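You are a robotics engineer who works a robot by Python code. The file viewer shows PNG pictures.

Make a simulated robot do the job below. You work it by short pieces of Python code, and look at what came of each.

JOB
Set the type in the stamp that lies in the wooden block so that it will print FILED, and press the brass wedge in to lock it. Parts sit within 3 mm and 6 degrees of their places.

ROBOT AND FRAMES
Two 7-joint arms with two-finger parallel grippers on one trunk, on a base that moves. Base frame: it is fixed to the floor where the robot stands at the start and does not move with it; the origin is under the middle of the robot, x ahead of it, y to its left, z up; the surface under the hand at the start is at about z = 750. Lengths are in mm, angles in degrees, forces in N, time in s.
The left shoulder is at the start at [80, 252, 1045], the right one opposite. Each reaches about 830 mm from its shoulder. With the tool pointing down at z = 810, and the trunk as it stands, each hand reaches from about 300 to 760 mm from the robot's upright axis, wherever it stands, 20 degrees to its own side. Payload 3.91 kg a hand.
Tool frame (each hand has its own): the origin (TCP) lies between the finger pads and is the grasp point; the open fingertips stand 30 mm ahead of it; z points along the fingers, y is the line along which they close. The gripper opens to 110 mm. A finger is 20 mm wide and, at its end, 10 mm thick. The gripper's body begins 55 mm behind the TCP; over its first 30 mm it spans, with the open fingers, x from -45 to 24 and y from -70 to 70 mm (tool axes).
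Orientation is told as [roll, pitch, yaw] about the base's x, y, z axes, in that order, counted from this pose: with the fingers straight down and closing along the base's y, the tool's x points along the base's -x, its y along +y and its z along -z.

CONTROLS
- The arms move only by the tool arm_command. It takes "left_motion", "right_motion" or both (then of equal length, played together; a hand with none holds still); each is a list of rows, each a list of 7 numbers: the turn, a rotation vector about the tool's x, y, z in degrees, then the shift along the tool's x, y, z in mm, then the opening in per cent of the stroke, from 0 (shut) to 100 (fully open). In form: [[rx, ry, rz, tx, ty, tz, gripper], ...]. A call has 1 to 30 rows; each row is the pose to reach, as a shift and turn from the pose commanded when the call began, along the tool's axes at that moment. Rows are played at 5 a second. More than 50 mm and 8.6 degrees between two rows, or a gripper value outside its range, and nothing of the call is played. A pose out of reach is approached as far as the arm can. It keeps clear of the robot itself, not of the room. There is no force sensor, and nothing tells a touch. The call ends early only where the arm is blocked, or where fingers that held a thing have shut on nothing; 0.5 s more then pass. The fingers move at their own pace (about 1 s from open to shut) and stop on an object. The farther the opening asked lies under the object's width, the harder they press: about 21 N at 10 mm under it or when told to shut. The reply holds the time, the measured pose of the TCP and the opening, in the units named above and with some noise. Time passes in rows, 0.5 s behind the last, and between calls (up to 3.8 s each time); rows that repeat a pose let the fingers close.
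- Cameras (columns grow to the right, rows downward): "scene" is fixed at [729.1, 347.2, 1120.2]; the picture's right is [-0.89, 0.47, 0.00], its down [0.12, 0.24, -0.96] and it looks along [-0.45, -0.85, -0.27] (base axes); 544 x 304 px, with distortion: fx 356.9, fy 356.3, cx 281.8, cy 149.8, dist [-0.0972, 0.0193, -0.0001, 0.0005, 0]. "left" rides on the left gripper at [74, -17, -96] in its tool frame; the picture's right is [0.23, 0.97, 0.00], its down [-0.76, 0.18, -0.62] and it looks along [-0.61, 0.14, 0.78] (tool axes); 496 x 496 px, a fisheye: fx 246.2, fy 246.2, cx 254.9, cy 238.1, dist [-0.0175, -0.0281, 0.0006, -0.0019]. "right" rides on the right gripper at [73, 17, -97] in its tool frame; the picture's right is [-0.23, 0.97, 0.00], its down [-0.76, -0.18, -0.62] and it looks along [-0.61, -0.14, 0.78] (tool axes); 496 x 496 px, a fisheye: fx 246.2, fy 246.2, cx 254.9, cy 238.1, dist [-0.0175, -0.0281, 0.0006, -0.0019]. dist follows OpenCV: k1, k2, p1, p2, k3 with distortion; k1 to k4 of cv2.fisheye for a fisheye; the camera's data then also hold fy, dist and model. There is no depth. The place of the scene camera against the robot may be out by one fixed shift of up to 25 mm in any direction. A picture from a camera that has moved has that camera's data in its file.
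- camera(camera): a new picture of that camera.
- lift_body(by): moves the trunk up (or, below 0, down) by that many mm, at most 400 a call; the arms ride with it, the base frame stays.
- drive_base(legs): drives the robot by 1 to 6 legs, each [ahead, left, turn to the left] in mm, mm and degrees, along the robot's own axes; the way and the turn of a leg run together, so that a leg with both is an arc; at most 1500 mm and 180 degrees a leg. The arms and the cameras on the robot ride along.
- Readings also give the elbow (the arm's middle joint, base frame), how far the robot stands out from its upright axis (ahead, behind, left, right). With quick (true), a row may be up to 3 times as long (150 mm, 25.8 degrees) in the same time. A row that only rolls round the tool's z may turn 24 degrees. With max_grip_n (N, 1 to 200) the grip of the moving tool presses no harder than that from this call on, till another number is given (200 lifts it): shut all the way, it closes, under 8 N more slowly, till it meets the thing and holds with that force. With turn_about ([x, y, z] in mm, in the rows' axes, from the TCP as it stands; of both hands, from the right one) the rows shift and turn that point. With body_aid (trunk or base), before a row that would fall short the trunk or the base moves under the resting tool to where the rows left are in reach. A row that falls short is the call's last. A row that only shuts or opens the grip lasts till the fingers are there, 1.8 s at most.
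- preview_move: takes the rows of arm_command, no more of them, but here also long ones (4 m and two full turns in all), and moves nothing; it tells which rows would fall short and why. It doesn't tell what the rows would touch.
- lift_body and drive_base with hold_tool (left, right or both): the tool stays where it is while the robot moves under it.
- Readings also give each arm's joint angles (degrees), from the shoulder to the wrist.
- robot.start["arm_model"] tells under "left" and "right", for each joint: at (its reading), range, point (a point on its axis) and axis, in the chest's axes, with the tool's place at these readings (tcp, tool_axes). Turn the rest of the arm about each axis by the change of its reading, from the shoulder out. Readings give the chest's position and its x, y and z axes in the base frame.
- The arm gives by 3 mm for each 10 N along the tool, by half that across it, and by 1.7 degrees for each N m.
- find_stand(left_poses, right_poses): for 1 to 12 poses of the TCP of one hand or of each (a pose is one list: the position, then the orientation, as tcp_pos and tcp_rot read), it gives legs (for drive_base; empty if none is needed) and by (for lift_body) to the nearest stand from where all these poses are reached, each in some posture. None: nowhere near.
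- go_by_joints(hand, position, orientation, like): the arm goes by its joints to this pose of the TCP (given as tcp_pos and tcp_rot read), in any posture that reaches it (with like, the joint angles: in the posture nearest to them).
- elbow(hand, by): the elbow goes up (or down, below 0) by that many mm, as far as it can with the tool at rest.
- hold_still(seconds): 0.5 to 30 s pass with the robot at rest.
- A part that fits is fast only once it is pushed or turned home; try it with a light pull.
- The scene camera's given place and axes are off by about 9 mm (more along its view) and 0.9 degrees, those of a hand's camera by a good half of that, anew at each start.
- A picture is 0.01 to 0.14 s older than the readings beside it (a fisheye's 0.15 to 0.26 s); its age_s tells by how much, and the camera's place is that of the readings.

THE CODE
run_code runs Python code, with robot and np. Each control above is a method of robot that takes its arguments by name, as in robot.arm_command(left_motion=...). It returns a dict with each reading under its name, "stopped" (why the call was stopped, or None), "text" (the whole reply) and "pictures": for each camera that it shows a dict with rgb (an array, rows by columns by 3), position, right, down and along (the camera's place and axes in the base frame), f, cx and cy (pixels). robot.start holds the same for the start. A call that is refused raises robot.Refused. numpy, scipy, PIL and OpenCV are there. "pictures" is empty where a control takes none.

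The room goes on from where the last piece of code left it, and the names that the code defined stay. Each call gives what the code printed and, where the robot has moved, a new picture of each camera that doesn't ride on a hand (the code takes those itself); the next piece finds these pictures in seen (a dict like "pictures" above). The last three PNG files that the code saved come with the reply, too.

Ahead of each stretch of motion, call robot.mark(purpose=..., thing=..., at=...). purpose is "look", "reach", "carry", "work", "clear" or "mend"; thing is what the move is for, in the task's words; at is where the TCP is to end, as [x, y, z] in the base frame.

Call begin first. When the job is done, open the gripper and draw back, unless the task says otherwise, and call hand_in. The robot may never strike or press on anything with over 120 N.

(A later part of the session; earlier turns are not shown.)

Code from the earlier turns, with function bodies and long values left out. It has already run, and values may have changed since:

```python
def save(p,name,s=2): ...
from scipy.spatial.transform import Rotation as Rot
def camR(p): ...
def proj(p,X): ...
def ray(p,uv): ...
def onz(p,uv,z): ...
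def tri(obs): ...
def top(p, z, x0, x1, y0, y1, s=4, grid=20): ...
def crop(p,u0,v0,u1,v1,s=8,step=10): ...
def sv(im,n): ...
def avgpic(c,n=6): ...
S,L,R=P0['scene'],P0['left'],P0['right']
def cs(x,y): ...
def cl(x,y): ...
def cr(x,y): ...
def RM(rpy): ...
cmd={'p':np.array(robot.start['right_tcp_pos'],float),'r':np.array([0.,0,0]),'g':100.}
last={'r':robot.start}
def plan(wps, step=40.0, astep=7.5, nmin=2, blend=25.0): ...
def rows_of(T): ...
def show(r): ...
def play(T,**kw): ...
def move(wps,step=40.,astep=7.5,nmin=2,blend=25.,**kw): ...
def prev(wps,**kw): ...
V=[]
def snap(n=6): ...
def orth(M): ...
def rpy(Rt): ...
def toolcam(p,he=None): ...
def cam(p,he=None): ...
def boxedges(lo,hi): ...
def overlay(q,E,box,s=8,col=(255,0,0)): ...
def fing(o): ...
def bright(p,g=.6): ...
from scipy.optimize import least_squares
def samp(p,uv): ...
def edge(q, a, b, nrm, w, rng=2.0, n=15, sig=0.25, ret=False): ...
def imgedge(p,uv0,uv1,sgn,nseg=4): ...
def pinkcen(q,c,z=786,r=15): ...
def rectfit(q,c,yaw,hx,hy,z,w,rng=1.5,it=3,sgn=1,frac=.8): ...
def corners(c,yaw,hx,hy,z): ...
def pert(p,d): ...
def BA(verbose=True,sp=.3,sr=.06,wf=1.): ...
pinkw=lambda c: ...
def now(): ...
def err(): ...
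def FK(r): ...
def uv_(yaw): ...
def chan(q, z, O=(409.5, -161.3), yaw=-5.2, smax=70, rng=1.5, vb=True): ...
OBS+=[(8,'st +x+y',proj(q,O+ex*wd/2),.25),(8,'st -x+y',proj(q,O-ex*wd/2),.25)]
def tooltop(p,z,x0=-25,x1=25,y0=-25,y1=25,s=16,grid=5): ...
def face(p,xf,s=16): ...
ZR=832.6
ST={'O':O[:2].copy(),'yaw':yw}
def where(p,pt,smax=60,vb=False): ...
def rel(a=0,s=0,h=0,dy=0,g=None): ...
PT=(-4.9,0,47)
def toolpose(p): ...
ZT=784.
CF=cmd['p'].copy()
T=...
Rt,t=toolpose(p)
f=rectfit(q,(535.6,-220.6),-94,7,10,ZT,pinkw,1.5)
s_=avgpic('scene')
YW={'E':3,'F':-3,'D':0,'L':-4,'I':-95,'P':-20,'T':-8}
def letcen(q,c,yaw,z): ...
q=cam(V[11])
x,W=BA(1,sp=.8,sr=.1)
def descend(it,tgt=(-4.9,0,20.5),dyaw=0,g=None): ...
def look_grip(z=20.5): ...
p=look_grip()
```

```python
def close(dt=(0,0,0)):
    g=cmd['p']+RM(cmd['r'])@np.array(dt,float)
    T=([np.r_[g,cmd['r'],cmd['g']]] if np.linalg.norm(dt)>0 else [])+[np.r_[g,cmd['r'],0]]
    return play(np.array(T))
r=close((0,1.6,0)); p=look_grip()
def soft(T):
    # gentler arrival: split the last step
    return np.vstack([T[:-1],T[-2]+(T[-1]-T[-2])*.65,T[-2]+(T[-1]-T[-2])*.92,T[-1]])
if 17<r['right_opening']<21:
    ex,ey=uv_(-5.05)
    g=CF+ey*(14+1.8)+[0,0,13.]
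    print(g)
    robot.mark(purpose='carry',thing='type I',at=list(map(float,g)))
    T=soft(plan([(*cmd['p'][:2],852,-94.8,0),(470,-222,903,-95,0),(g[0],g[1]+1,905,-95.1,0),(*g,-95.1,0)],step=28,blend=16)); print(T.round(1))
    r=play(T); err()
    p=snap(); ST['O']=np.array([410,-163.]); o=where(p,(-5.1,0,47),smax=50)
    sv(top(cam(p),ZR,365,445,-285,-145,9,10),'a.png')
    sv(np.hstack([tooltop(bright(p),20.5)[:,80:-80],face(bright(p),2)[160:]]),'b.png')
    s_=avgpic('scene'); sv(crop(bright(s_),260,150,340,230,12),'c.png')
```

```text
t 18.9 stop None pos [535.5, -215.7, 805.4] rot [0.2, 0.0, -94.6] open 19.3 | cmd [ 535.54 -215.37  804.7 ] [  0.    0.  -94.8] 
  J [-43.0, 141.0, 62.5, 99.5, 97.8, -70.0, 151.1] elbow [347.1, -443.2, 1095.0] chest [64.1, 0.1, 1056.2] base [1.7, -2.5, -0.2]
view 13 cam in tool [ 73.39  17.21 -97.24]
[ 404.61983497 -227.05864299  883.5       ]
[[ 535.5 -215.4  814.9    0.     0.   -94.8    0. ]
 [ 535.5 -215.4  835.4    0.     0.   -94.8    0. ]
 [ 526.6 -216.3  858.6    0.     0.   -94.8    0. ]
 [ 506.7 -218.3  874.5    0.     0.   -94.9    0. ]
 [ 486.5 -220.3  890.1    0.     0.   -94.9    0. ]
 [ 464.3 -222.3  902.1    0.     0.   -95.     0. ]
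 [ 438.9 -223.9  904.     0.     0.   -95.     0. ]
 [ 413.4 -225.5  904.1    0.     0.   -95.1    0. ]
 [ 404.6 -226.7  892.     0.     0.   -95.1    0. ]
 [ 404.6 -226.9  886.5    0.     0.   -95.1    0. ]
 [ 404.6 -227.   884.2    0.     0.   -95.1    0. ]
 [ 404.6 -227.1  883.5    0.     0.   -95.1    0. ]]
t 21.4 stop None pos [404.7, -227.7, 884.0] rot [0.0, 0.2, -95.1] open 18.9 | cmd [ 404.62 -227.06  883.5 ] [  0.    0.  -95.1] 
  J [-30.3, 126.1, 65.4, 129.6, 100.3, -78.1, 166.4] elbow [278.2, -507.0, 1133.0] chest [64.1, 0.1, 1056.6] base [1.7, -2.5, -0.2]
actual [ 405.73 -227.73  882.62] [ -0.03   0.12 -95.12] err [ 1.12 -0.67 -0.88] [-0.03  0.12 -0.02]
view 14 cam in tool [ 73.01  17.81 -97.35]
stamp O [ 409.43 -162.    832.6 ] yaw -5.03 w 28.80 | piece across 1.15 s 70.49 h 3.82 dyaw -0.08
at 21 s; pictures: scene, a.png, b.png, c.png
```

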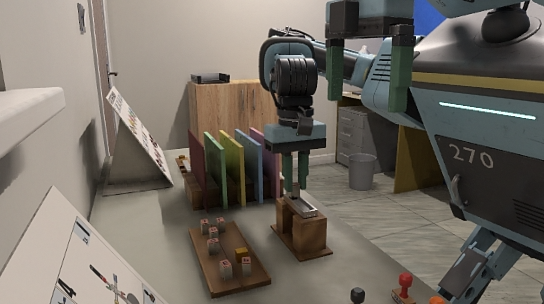

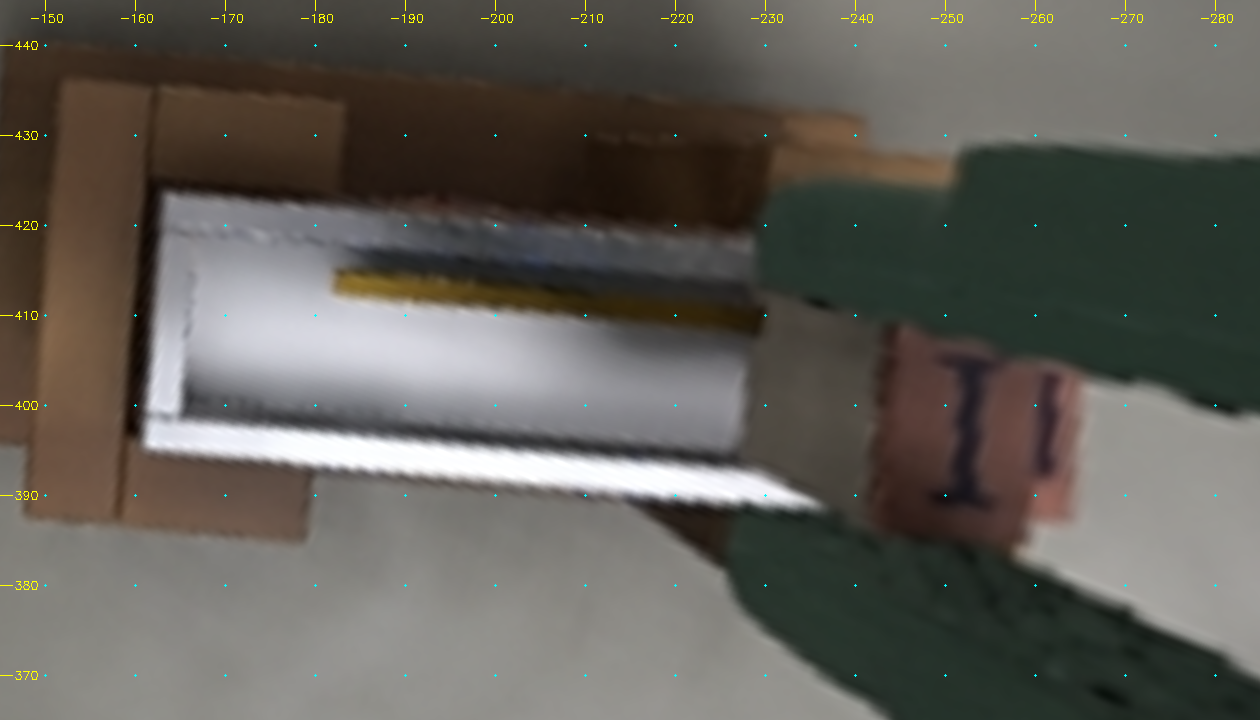

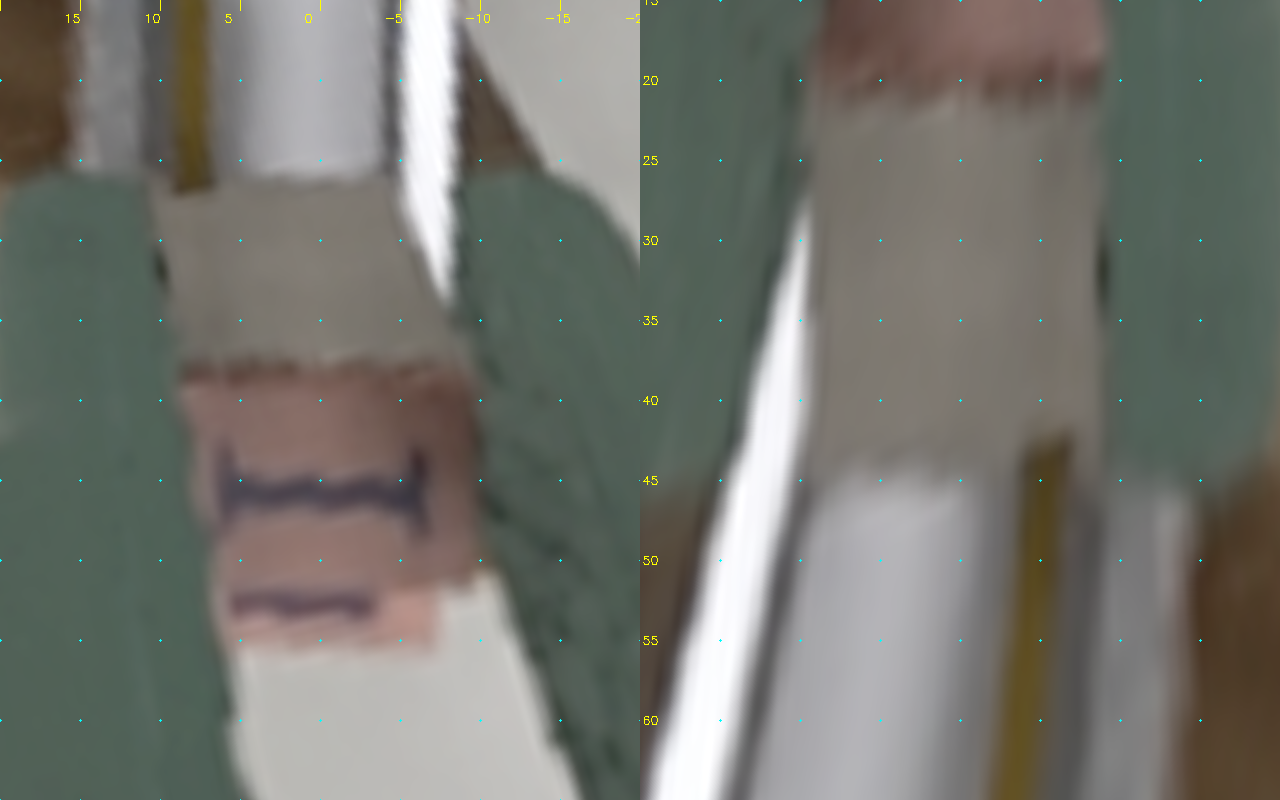

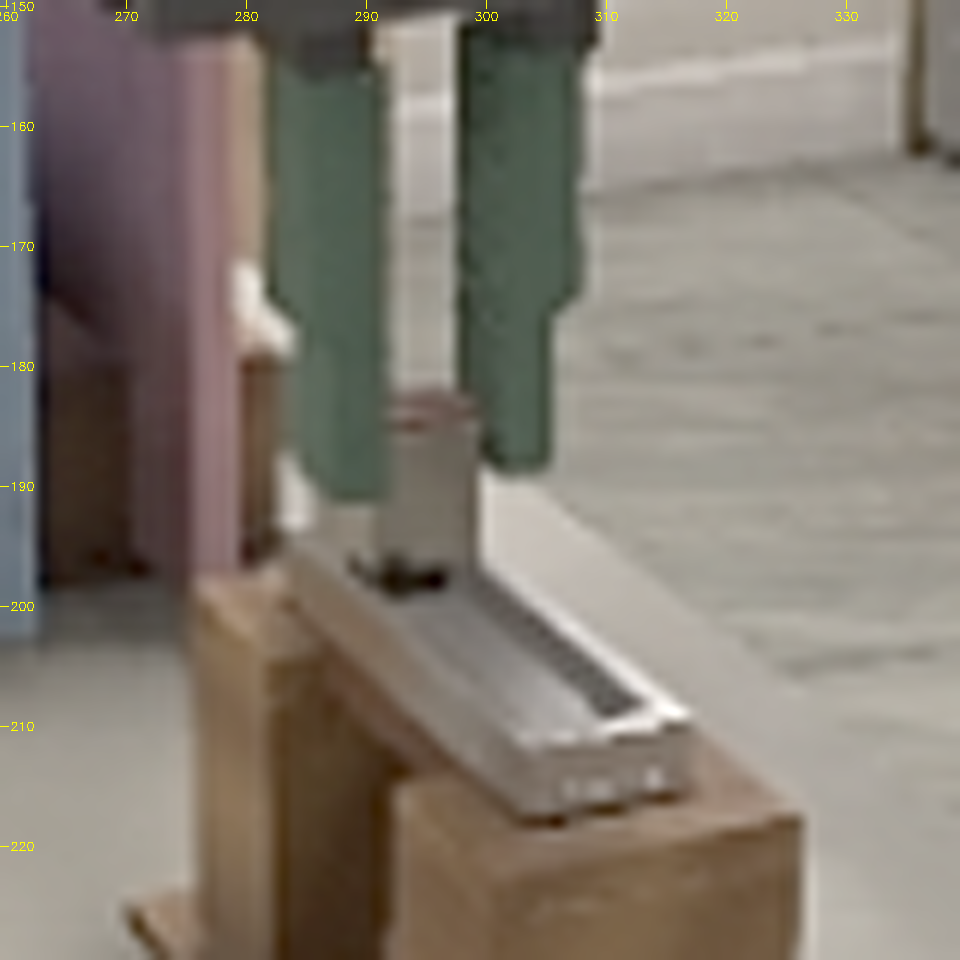

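```python
def settle(s=.5):
    r=robot.hold_still(seconds=s); last['r']=r
settle(); err()
p=snap(); o=where(p,(-5.3,0,47),smax=50,vb=True)
for vi in (8,9,10): where(V[vi],PT)
sv(np.hstack([tooltop(bright(p),20.5)[:,80:-80],tooltop(bright(p),33.5,-35,15)[:,80:-80]]),'b.png')
```

```text
actual [ 406.   -227.62  882.8 ] [  0.     0.13 -95.12] err [ 1.38 -0.56 -0.7 ] [ 0.    0.13 -0.02]
view 15 cam in tool [ 73.01  17.98 -97.31]
[[  8.    18.    28.    38.  ]
 [-14.55 -14.5  -14.55 -14.65]
 [-10.9  -10.75 -10.85 -10.9 ]
 [ 14.55  14.45  14.6   14.65]]
stamp O [ 408.89 -161.8   832.6 ] yaw -4.87 w 29.13 | piece across 1.64 s 70.80 h 3.89 dyaw -0.23
stamp O [ 410.25 -162.22  832.6 ] yaw -5.27 w 29.29 | piece across -1.27 s 81.06 h 6.19 dyaw 0.26
stamp O [ 409.61 -162.51  832.6 ] yaw -5.20 w 29.00 | piece across 0.06 s 83.18 h 3.10 dyaw -0.01
stamp O [ 410.1  -163.41  832.6 ] yaw -4.93 w 28.92 | piece across -0.26 s 84.07 h -8.69 dyaw -0.24
at 22 s; pictures: scene, b.png
```

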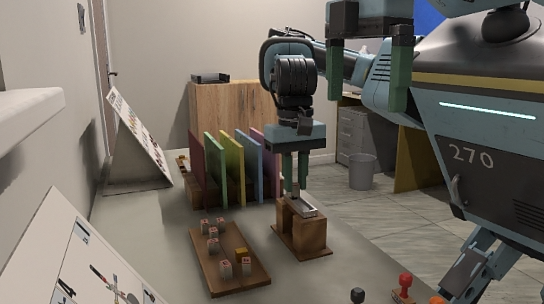

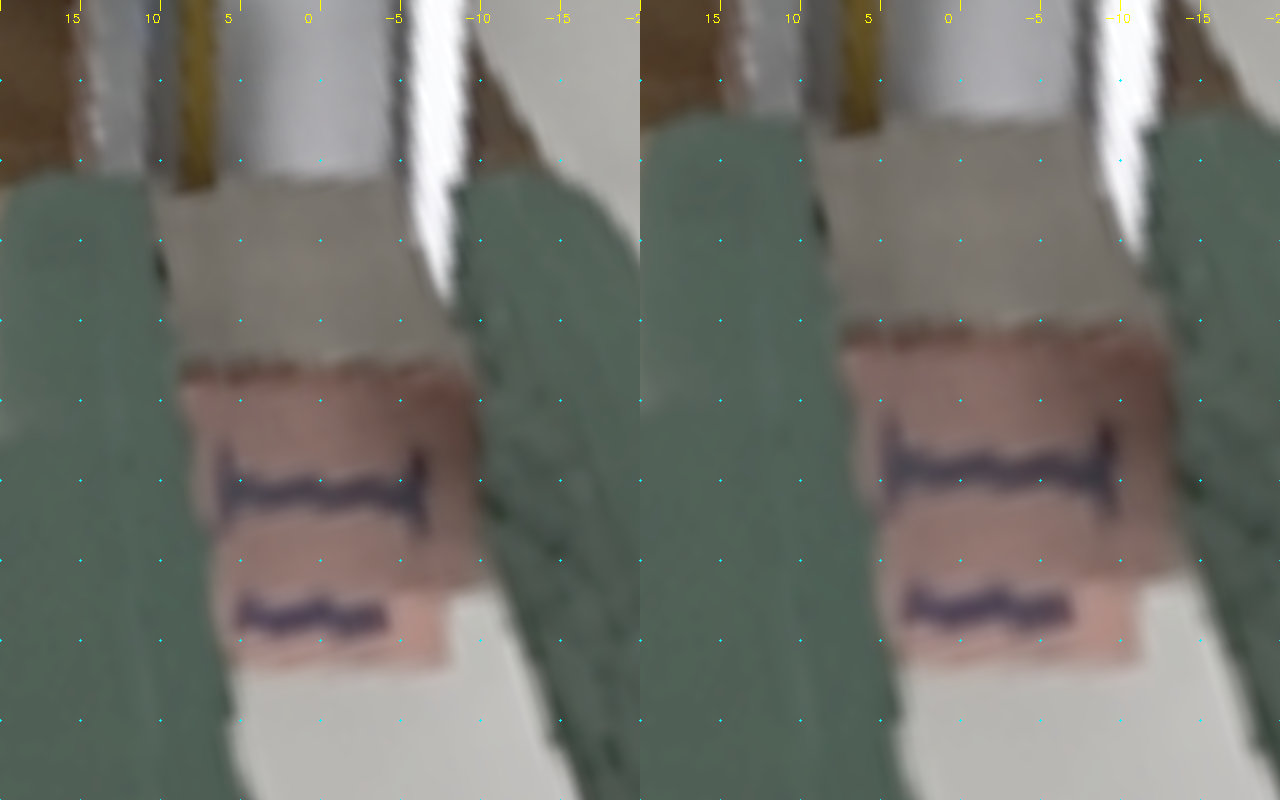

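```python
def insert(a,s,h,s0=0):
    return play(np.array([rel(a*.7,s0*.7,-.5),rel(a,s0,-1.5),rel(a,s0,-3.5),rel(a,s0,-6.5),rel(a,s0,h+3),rel(a,s0+(s-s0)*.6,h+.8),rel(a,s,h)]))
def look_set(pt,smax,z=20.5):
    p=snap(); o=where(p,pt,smax=smax)
    sv(top(cam(p),ZR,365,445,-285,-145,9,10),'a.png')
    sv(np.hstack([tooltop(bright(p),z,-35,15)[:,80:-80],face(bright(p),pt[0]+7)[160:]]),'b.png')
    s_=avgpic('scene'); sv(crop(bright(s_),260,150,340,230,12),'c.png'); return p,o
robot.mark(purpose='carry',thing='type I',at=list(map(float,rel(-1.5,.9,-12.6)[:3])))
r=insert(-1.5,.9,-12.6); err()
p,o=look_set((-5.3,0,47),50)
```

```text
t 23.5 stop None pos [402.4, -227.9, 871.2] rot [0.0, 0.4, -95.1] open 18.9 | cmd [ 403.05 -227.82  870.9 ] [  0.    0.  -95.1] 
  J [-31.3, 126.0, 64.2, 130.2, 98.4, -76.6, 167.0] elbow [283.6, -504.5, 1125.6] chest [64.0, 0.4, 1056.6] base [1.7, -2.5, -0.2]
actual [ 403.54 -228.31  871.49] [  0.04   0.21 -95.06] err [ 0.49 -0.49  0.59] [0.04 0.21 0.04]
view 16 cam in tool [ 72.86  17.76 -98.89]
stamp O [ 408.97 -162.51  832.6 ] yaw -4.90 w 29.09 | piece across -0.35 s 70.85 h -8.54 dyaw -0.19
at 24 s; pictures: scene, a.png, b.png, c.png
```

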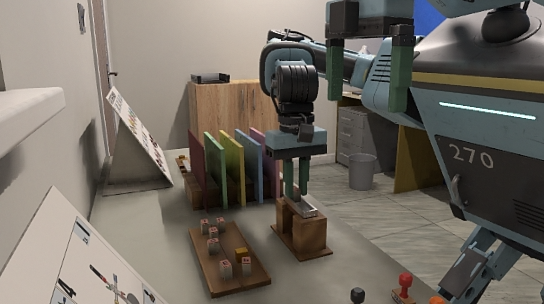

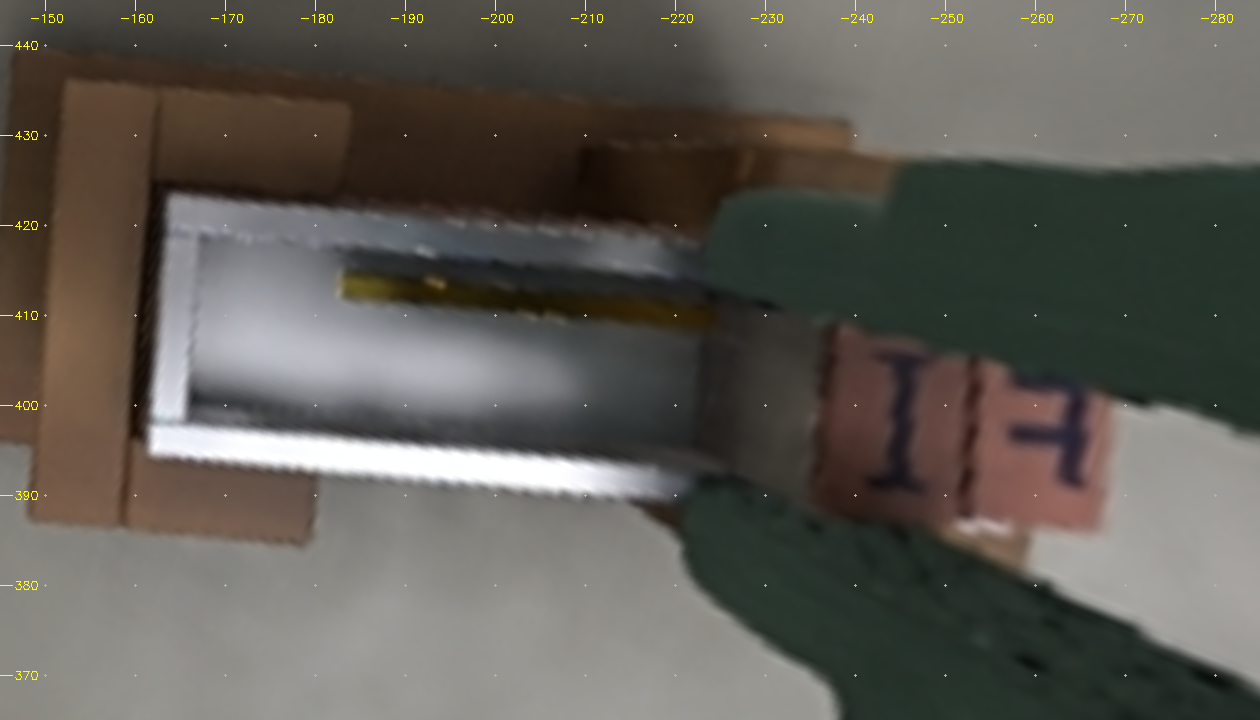

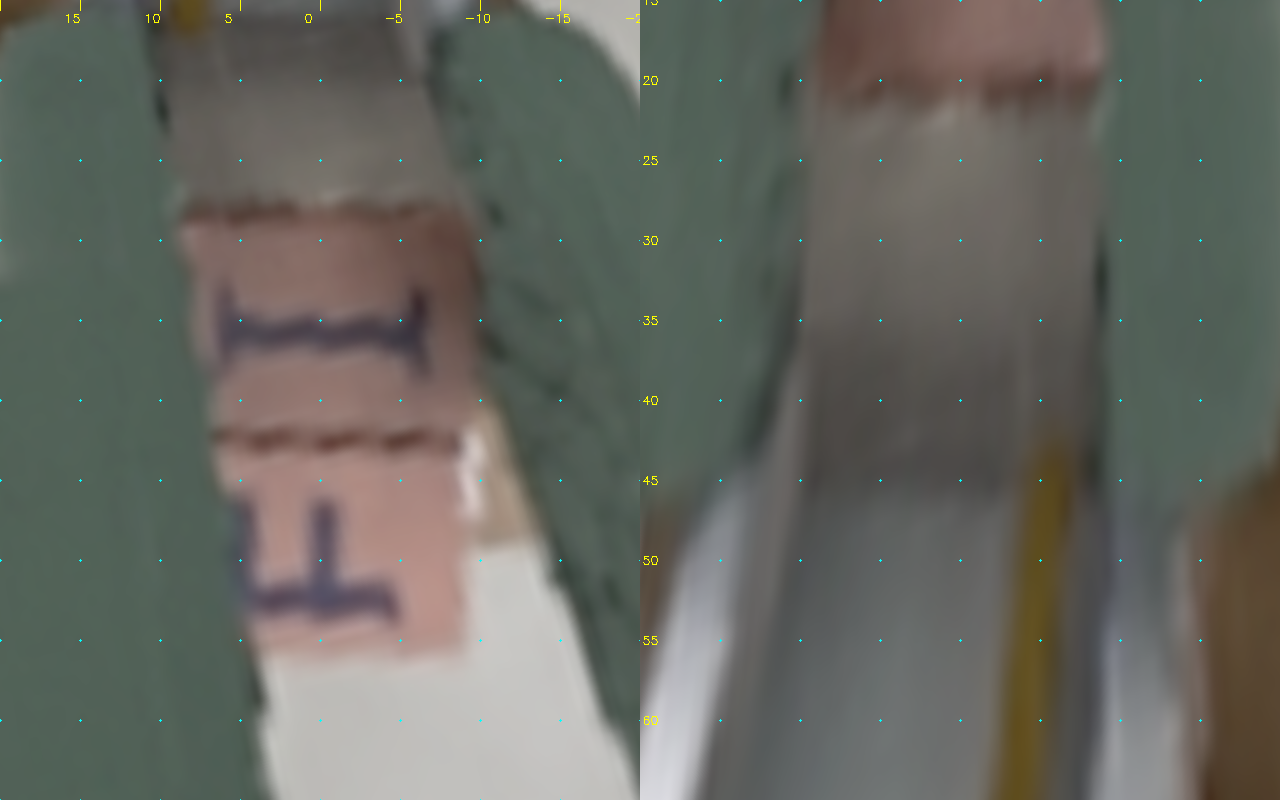

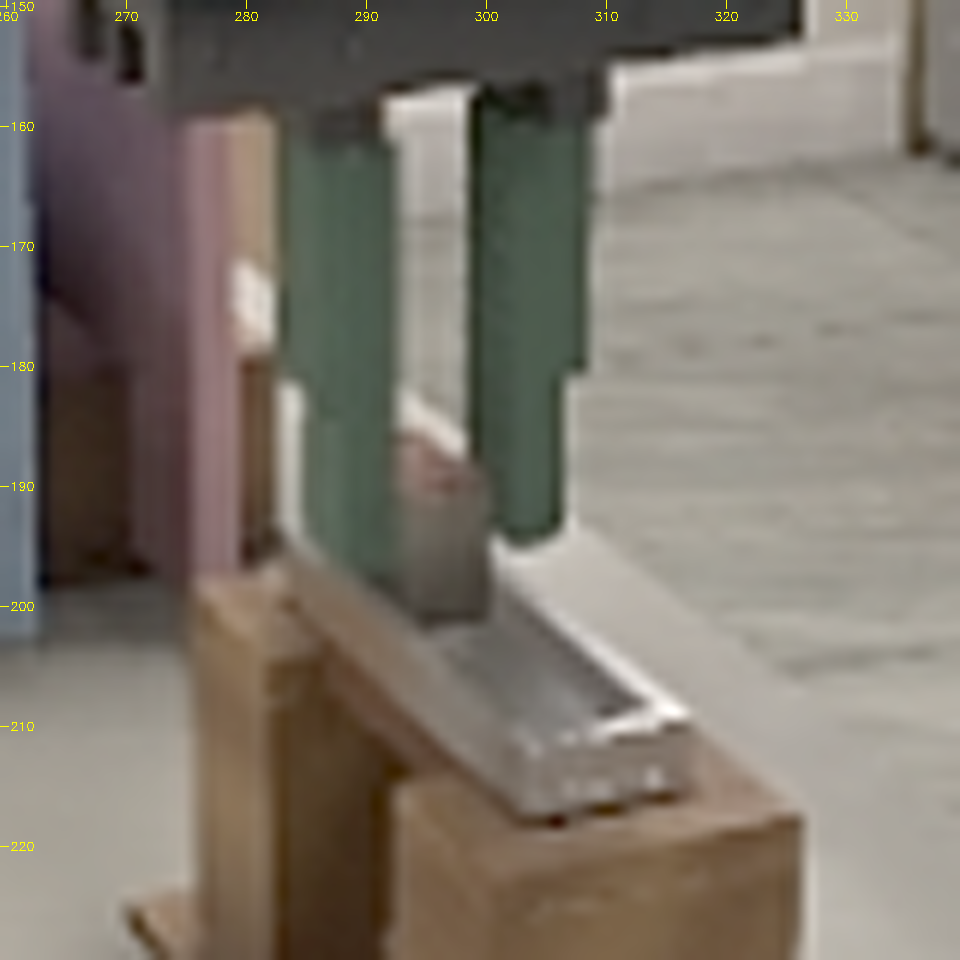

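```python
Sc=pert(S,x[6:12])
for k,ob in {'pink':[(Sc,(834/3,428/3)),(cam(V[0]),(643/2,205/2)),(cam(V[2]),None)],
             'green':[(Sc,(668/3,447/3)),(cam(V[0]),(648/2,395/2)),(cam(V[1]),(190/2,597/2))],
             'yellow':[(Sc,(725/3,441/3)),(cam(V[0]),(648/2,338/2)),(cam(V[1]),(136/2,531/2))],
             'red':[(Sc,(612/3,445/3)),(cam(V[0]),(660/2,456/2))]}.items():
    print(k,tri([o for o in ob if o[1] is not None]))
for vi in (6,8):
    print(vi,letcen(cam(V[vi]),(539,-303),-4,785),letcen(cam(V[vi]),(564.5,-267),0,785))
sv(np.hstack([top(cam(V[6]),785,520,590,-330,-250,8,10),top(cam(V[8]),785,520,590,-330,-250,8,10)]),'a.png')
```

```text
pink (array([ 357.37767243, -394.30596809,  904.88872931]), [array([-0.8, -0. ]), array([ 0.5, -1.4])])
green (array([ 493.44939511, -406.23862565,  904.11977149]), [array([-1. , -0.1]), array([ 1.2, -0.2]), array([-1.6, -1.7])])
yellow (array([ 448.31938417, -402.9882543 ,  904.7068794 ]), [array([-1. , -0.5]), array([ 0.7, -0.6]), array([-0.3, -1.8])])
red (array([ 537.99695534, -403.57699791,  913.77166372]), [array([-1.3, -0.8]), array([ 0.4, -2.3])])
6 (array([ 541.03776099, -305.28790515,  785.        ]), array([ 539.32926915, -304.02546664])) (array([ 565.7802531 , -268.28049265,  785.        ]), array([ 565.4, -268.4]))
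8 (array([ 541.69058854, -306.37914121,  785.        ]), array([ 540.26405237, -304.99303076])) (array([ 566.63136166, -269.22120176,  785.        ]), array([ 566.3, -269.3]))
at 24 s; pictures: a.png
```

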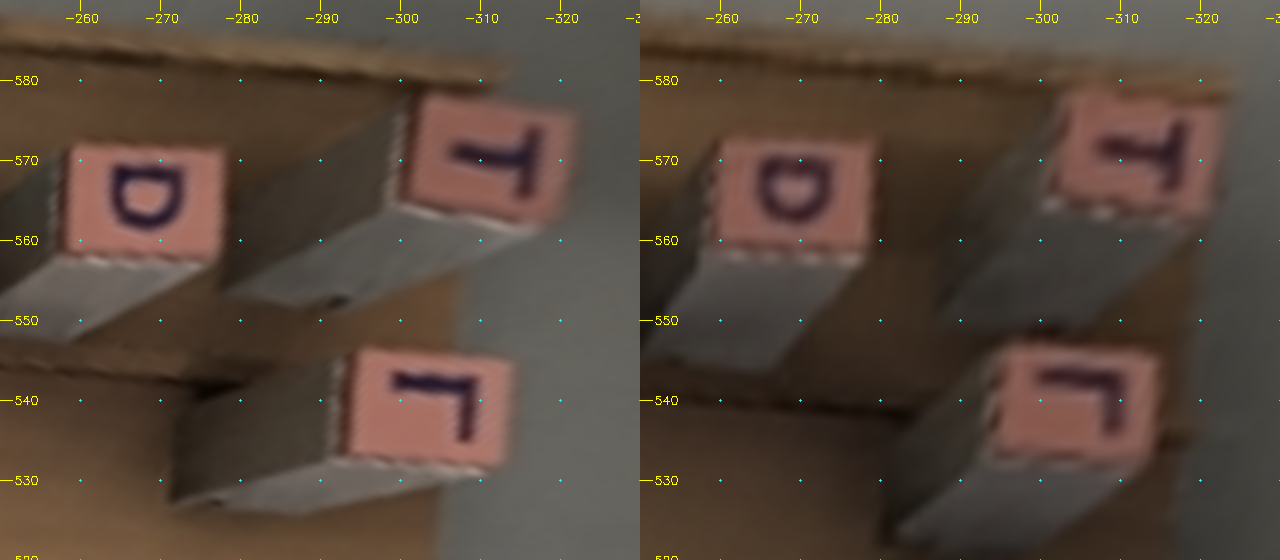

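```python
CI=cmd['p'].copy()
def release(name):
    robot.mark(purpose='clear',thing=name,at=list(map(float,cmd['p']+[0,0,28])))
    return play(np.array([rel(0,0,.3,g=27)]))
def goto_type(name,c,yaw,z=819):
    ex,ey=uv_(yaw); g=np.r_[c,z]-ex*4.9; c0=cmd['p']; y0=cmd['r'][2]
    robot.mark(purpose='reach',thing=name,at=list(map(float,g)))
    m=c0+(g-c0)*.62
    T=soft(plan([(c0[0],c0[1]+.5,902,y0,27),(m[0],m[1],895,y0+(yaw-y0)*.65,27),(g[0],g[1],850,yaw,27),(*g,yaw,27)],step=30,astep=8,blend=13)); print(T.round(1))
    r=play(T); settle(); err(); p=snap()
    sv(np.hstack([tooltop(bright(p),34.5)[:,80:-80],face(bright(p),2)[160:]]),'b.png'); save(bright(p,.8),'a.png',2)
    s_=avgpic('scene'); sv(crop(bright(s_),180,120,340,260,7),'c.png')
    print('letter in tool',letcen(toolcam(p),(-4.9,0),0,34.5))
    return p
release('type I')
p=goto_type('type L',(539,-303.8),-4.5)
```

```text
t 24.1 stop None pos [403.4, -229.3, 871.7] rot [-0.3, 0.0, -95.1] open 26.7 | cmd [ 403.05 -227.82  871.2 ] [  0.    0.  -95.1] 
  J [-31.3, 126.1, 64.1, 129.9, 98.6, -77.0, 166.8] elbow [282.4, -505.5, 1128.1] chest [64.1, -0.0, 1056.5] base [1.7, -2.6, -0.2]
[[ 403.  -227.6  882.9    0.     0.   -95.1   24.5]
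 [ 408.  -230.2  900.1    0.     0.   -91.5   24.5]
 [ 418.8 -236.5  900.6    0.     0.   -83.7   24.5]
 [ 429.5 -242.8  899.7    0.     0.   -75.9   24.5]
 [ 440.3 -249.   898.8    0.     0.   -68.1   24.5]
 [ 451.1 -255.3  897.9    0.     0.   -60.3   24.5]
 [ 461.8 -261.6  896.9    0.     0.   -52.5   24.5]
 [ 472.6 -267.9  896.     0.     0.   -44.7   24.5]
 [ 483.6 -274.3  893.3    0.     0.   -36.9   24.5]
 [ 495.5 -281.1  884.9    0.     0.   -29.1   24.5]
 [ 507.8 -288.2  873.8    0.     0.   -21.3   24.5]
 [ 520.  -295.3  862.7    0.     0.   -13.5   24.5]
 [ 532.2 -302.3  848.     0.     0.    -5.7   24.5]
 [ 534.1 -303.4  828.8    0.     0.    -4.5   24.5]
 [ 534.1 -303.4  822.4    0.     0.    -4.5   24.5]
 [ 534.1 -303.4  819.8    0.     0.    -4.5   24.5]
 [ 534.1 -303.4  819.     0.     0.    -4.5   24.5]]
t 28.0 stop None pos [534.0, -304.1, 819.5] rot [-0.3, 0.0, -4.5] open 26.7 | cmd [ 534.12 -303.42  819.  ] [ 0.   0.  -4.5] 
  J [-42.7, 128.5, 64.9, 99.8, 96.2, -74.9, 50.1] elbow [305.1, -493.6, 1086.5] chest [64.3, 0.2, 1055.7] base [1.7, -2.5, -0.2]
actual [ 533.9  -304.43  818.68] [-0.16 -0.2  -4.54] err [-0.21 -1.01 -0.32] [-0.16 -0.2  -0.04]
view 17 cam in tool [ 73.25  16.39 -97.59]
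letter in tool (array([-7.03555501,  0.36931807, 34.5       ]), array([-5.3,  1.6]))
at 28 s; pictures: scene, b.png, a.png, c.png
```

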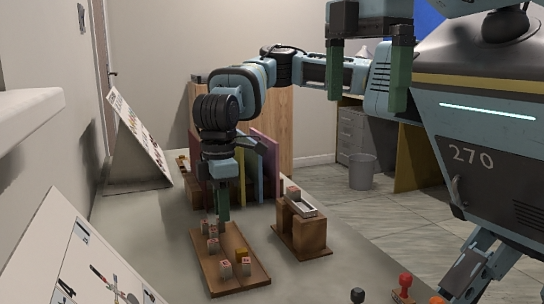

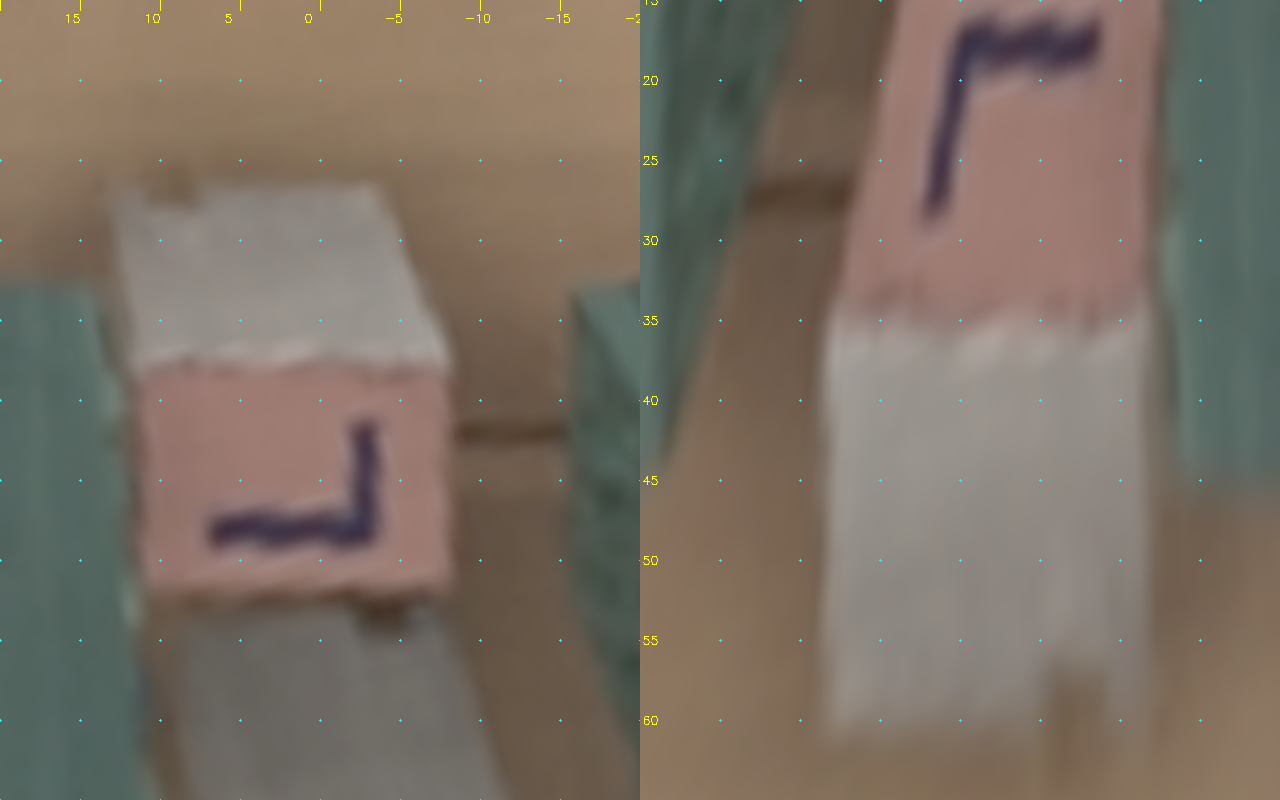

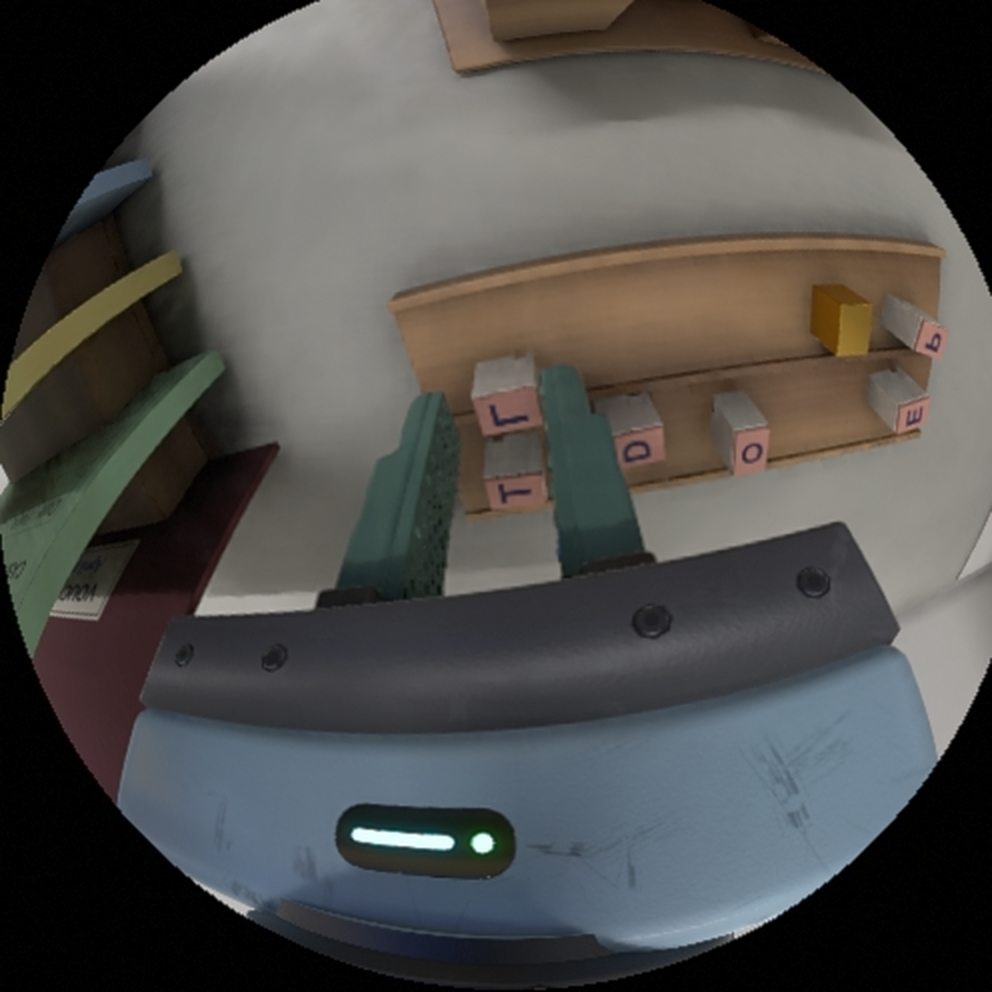

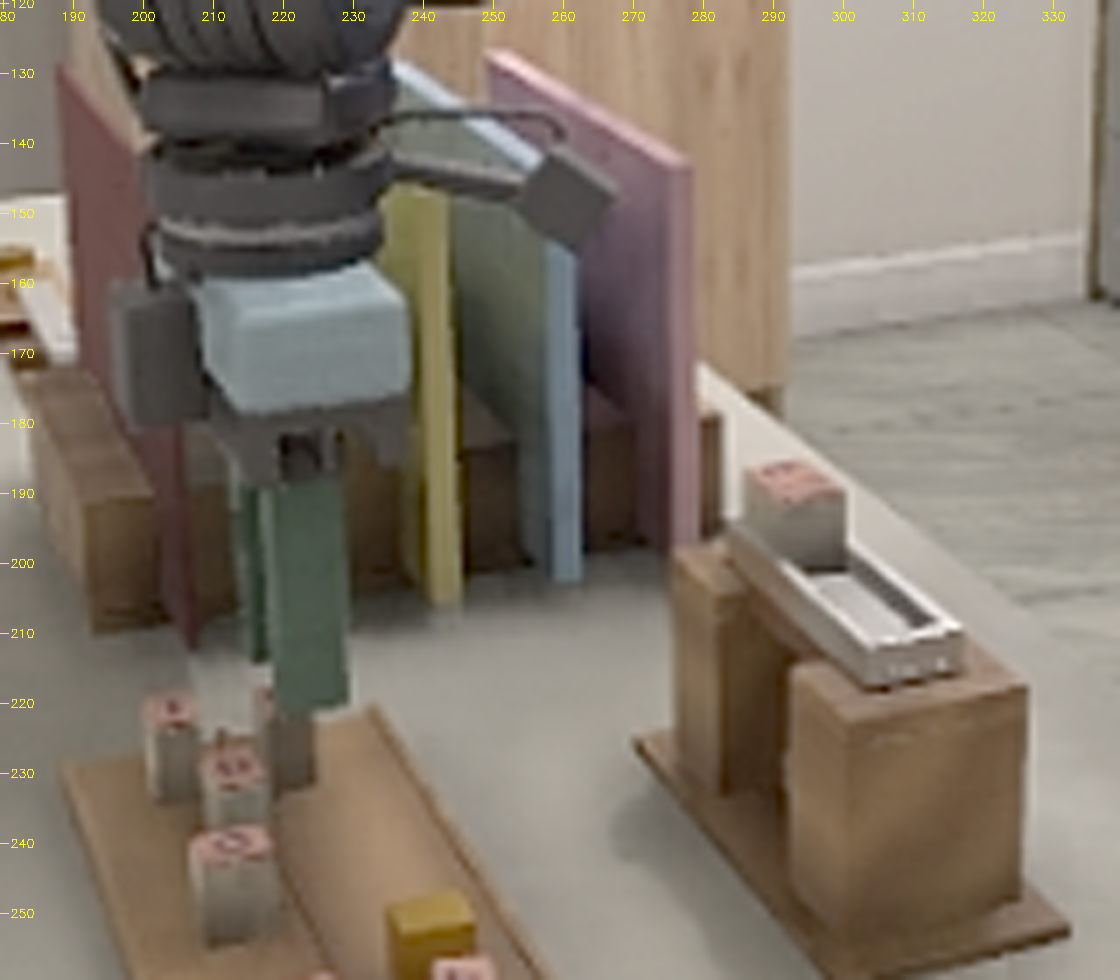

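```python
def carry(name,prevc,smax,gap=2.0,a=-.3,pt=(-5,0,47)):
    ex,ey=uv_(-5.0); g=prevc+ey*(14+gap)+ex*a+[0,0,12.6]; c0=cmd['p']; y0=cmd['r'][2]
    robot.mark(purpose='carry',thing=name,at=list(map(float,g)))
    m=c0+(g-c0)*.5
    T=soft(plan([(*c0[:2],850,y0,0),(m[0],m[1],902,y0+(-95-y0)*.55,0),(g[0],g[1]+1,905,-95,0),(*g,-95,0)],step=28,astep=8,blend=14)); print(T.round(1)[-8:])
    r=play(T); settle(); err()
    return look_set(pt,smax)
r=descend((-5.1,1.6,34.5),dyaw=-.8)
r=close(); p=look_grip(); print(letcen(toolcam(p),(-4.9,-.5),0,20.5))
if 17<r['right_opening']<21:
    p,o=carry('type L',CI,45)
```

```text
t 29.7 stop None pos [535.3, -303.6, 803.7] rot [-0.1, 0.0, -4.9] open 26.7 | cmd [ 534.44 -301.84  805.  ] [ 0.   0.  -5.3] 
  J [-45.7, 128.8, 66.1, 99.2, 94.4, -74.0, 51.0] elbow [309.2, -493.4, 1079.4] chest [63.0, -0.3, 1055.9] base [1.7, -2.5, -0.2]
t 30.3 stop None pos [535.7, -303.3, 803.8] rot [-0.2, 0.0, -5.5] open 19.2 | cmd [ 534.44 -301.84  805.  ] [ 0.   0.  -5.3] 
  J [-45.7, 128.9, 66.0, 99.2, 94.5, -74.0, 51.5] elbow [309.2, -493.4, 1079.4] chest [63.0, -0.3, 1055.9] base [1.7, -2.5, -0.2]
view 18 cam in tool [ 73.48  16.79 -99.16]
(array([-7.49819488,  1.19109101, 20.5       ]), array([-6.6,  1.7]))
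[[ 448.5 -242.2  903.     0.     0.   -67.5    0. ]
 [ 435.8 -233.2  903.5    0.     0.   -75.4    0. ]
 [ 423.  -224.1  904.1    0.     0.   -83.3    0. ]
 [ 410.2 -215.2  904.     0.     0.   -91.3    0. ]
 [ 404.1 -211.4  892.7    0.     0.   -95.     0. ]
 [ 404.1 -211.7  886.7    0.     0.   -95.     0. ]
 [ 404.1 -211.8  884.2    0.     0.   -95.     0. ]
 [ 404.1 -211.9  883.5    0.     0.   -95.     0. ]]
t 34.0 stop None pos [404.8, -212.9, 883.5] rot [-0.1, -0.1, -95.0] open 19.2 | cmd [ 404.14 -211.86  883.5 ] [  0.   0. -95.] 
  J [-29.8, 129.2, 64.9, 129.6, 100.8, -76.9, 168.8] elbow [292.8, -493.2, 1137.6] chest [63.1, -0.3, 1055.4] base [1.7, -2.5, -0.2]
actual [ 405.07 -213.34  882.44] [  0.03  -0.13 -94.98] err [ 0.92 -1.48 -1.06] [ 0.03 -0.13  0.02]
view 19 cam in tool [ 72.49  16.86 -97.56]
stamp O [ 409.65 -161.76  832.6 ] yaw -5.19 w 29.44 | piece across -0.62 s 55.92 h 3.73 dyaw 0.19
at 35 s; pictures: scene, a.png, b.png, c.png
```

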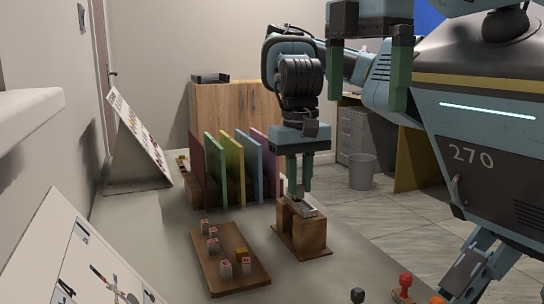

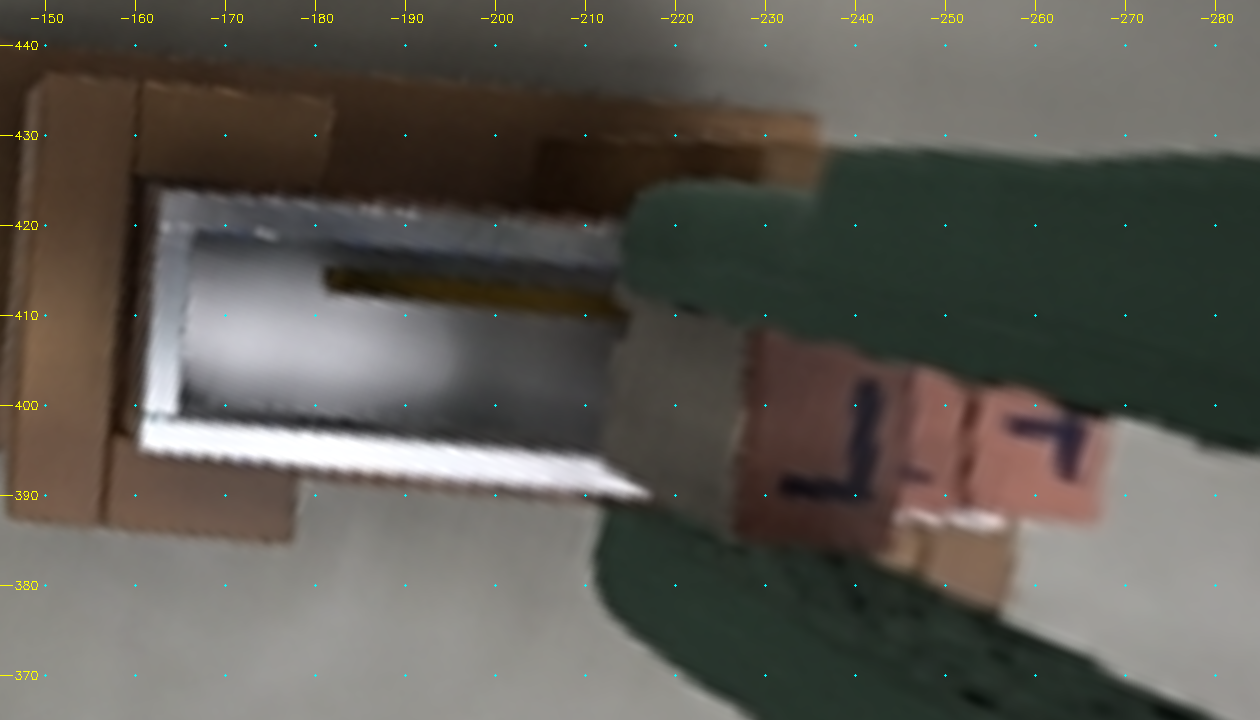

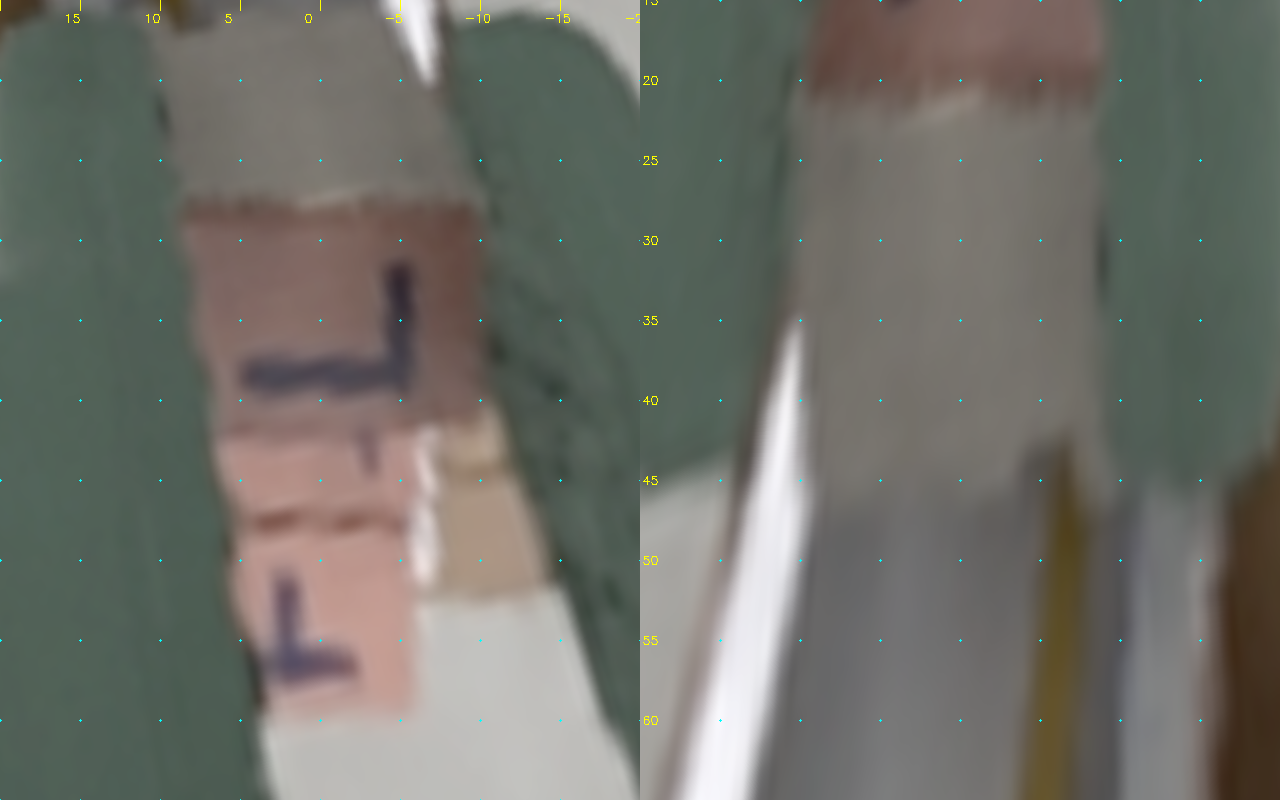

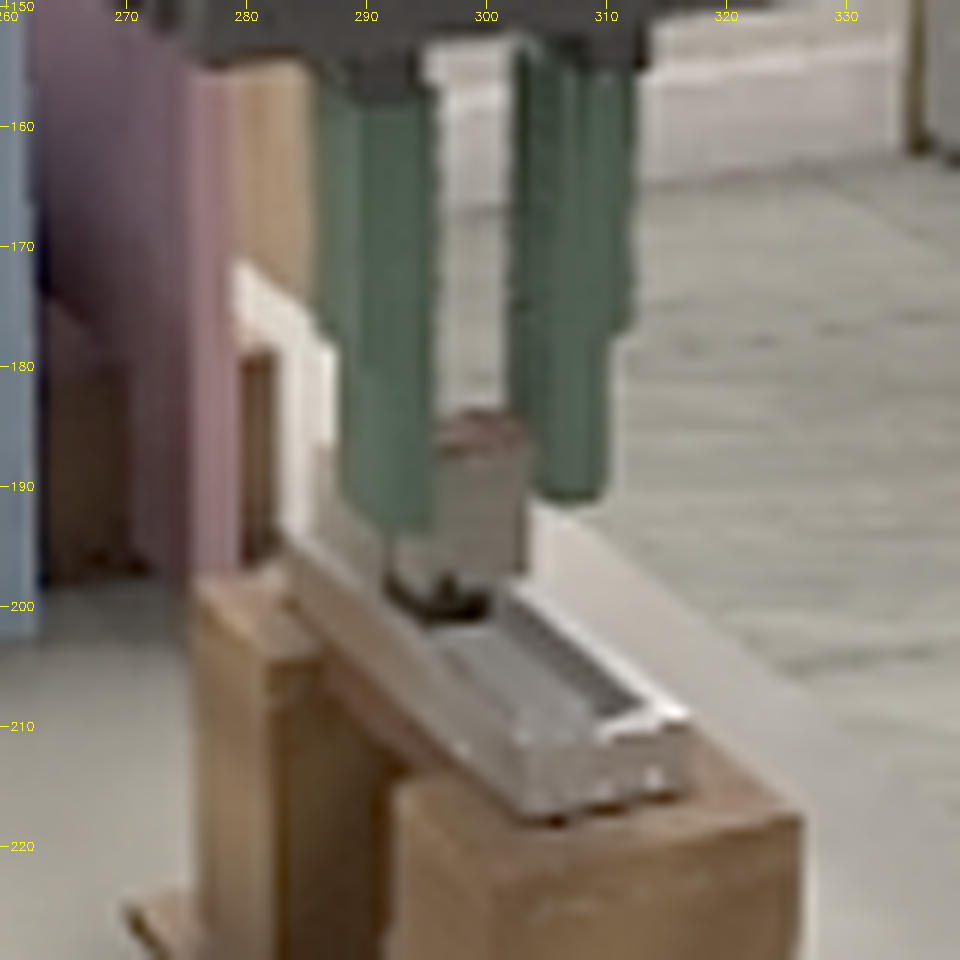

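```python
robot.mark(purpose='carry',thing='type L',at=list(map(float,rel(1.2,1,-12.6)[:3])))
r=insert(1.2,1.0,-12.6); err()
p,o=look_set((-5,-.4,47),45)
def FKf(J,r):
    m=robot.start['arm_model']['right']; Rr=np.eye(3); tt=np.zeros(3); A=np.array(r['chest axes']).T; c=np.array(r['chest position'])
    for i,(a0,a,pt,ax) in enumerate(zip(m['at'],J,m['point'],m['axis'])):
        if i==3: el=c+A@(Rr@pt+tt)
        Rj=Rot.from_rotvec(np.array(ax)*np.radians(a-a0)).as_matrix(); tj=np.array(pt)-Rj@pt
        tt=tt+Rr@tj; Rr=Rr@Rj
    return c+A@(Rr@m['tcp']+tt),A@Rr@np.array(m['tool_axes']).T,el
def IK(pos,yaw,ez):
    r=last['r']
    def f(J):
        t,Rm,el=FKf(J,r); return np.r_[t-pos,Rot.from_matrix(Rm@RM([0,0,yaw]).T).as_rotvec(degrees=True)*5,(el[2]-ez)*.2]
    J0=np.array(r['right_joint angles']); J0[6]+=-(yaw+95)
    s=least_squares(f,J0); return s.x.round(0),FKf(s.x,r)[2].round(0),round(s.cost,1)
for pos,yaw in [((408,-170,875),-95),((578,-146,805),3)]:
    for ez in (1150,1120,1090,1060,1030,1000): print(pos,ez,IK(np.array(pos),yaw,ez))
```

```text
t 36.1 stop None pos [405.9, -214.0, 871.5] rot [-0.1, -0.1, -95.0] open 19.2 | cmd [ 405.25 -212.96  870.9 ] [  0.   0. -95.] 
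  J [-30.9, 129.4, 63.7, 129.5, 99.0, -75.6, 169.1] elbow [294.2, -490.0, 1137.1] chest [63.1, -0.3, 1055.4] base [1.7, -2.5, -0.2]
actual [ 404.99 -212.71  870.78] [  0.09  -0.19 -95.04] err [-0.26  0.25 -0.12] [ 0.09 -0.19 -0.04]
view 20 cam in tool [ 74.17  15.41 -98.06]
stamp O [ 409.64 -161.76  832.6 ] yaw -4.66 w 29.25 | piece across -0.56 s 56.60 h -8.60 dyaw -0.36
(408, -170, 875) 1150 (array([-31., 138.,  64., 127., 101., -73., 174.]), array([ 324., -454., 1150.]), np.float64(0.0))
(408, -170, 875) 1120 (array([-38., 136.,  73., 127.,  99., -79., 175.]), array([ 328., -463., 1120.]), np.float64(0.0))
(408, -170, 875) 1090 (array([-45., 135.,  81., 127.,  96., -85., 176.]), array([ 331., -468., 1090.]), np.float64(0.0))
(408, -170, 875) 1060 (array([-53., 134.,  90., 127.,  94., -91., 177.]), array([ 333., -469., 1060.]), np.float64(0.0))
(408, -170, 875) 1030 (array([-61., 135.,  99., 127.,  91., -96., 177.]), array([ 335., -468., 1030.]), np.float64(0.0))
(408, -170, 875) 1000 (array([ -69.,  136.,  107.,  127.,   89., -102.,  177.]), array([ 336., -463., 1000.]), np.float64(0.0))
(578, -146, 805) 1150 (array([-34., 163.,  44.,  85., 120., -57.,  47.]), array([ 387., -332., 1150.]), np.float64(0.0))
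(578, -146, 805) 1120 (array([-40., 158.,  55.,  85., 110., -64.,  51.]), array([ 389., -355., 1120.]), np.float64(0.0))
(578, -146, 805) 1090 (array([-46., 155.,  65.,  85., 102., -71.,  53.]), array([ 389., -371., 1090.]), np.float64(0.0))
(578, -146, 805) 1060 (array([-52., 152.,  75.,  85.,  95., -77.,  54.]), array([ 388., -380., 1060.]), np.float64(0.0))
(578, -146, 805) 1030 (array([-59., 151.,  85.,  85.,  89., -84.,  54.]), array([ 386., -385., 1030.]), np.float64(0.0))
(578, -146, 805) 1000 (array([-65., 151.,  95.,  85.,  82., -90.,  53.]), array([ 383., -385., 1000.]), np.float64(0.0))
at 36 s; pictures: scene, a.png, b.png, c.png
```

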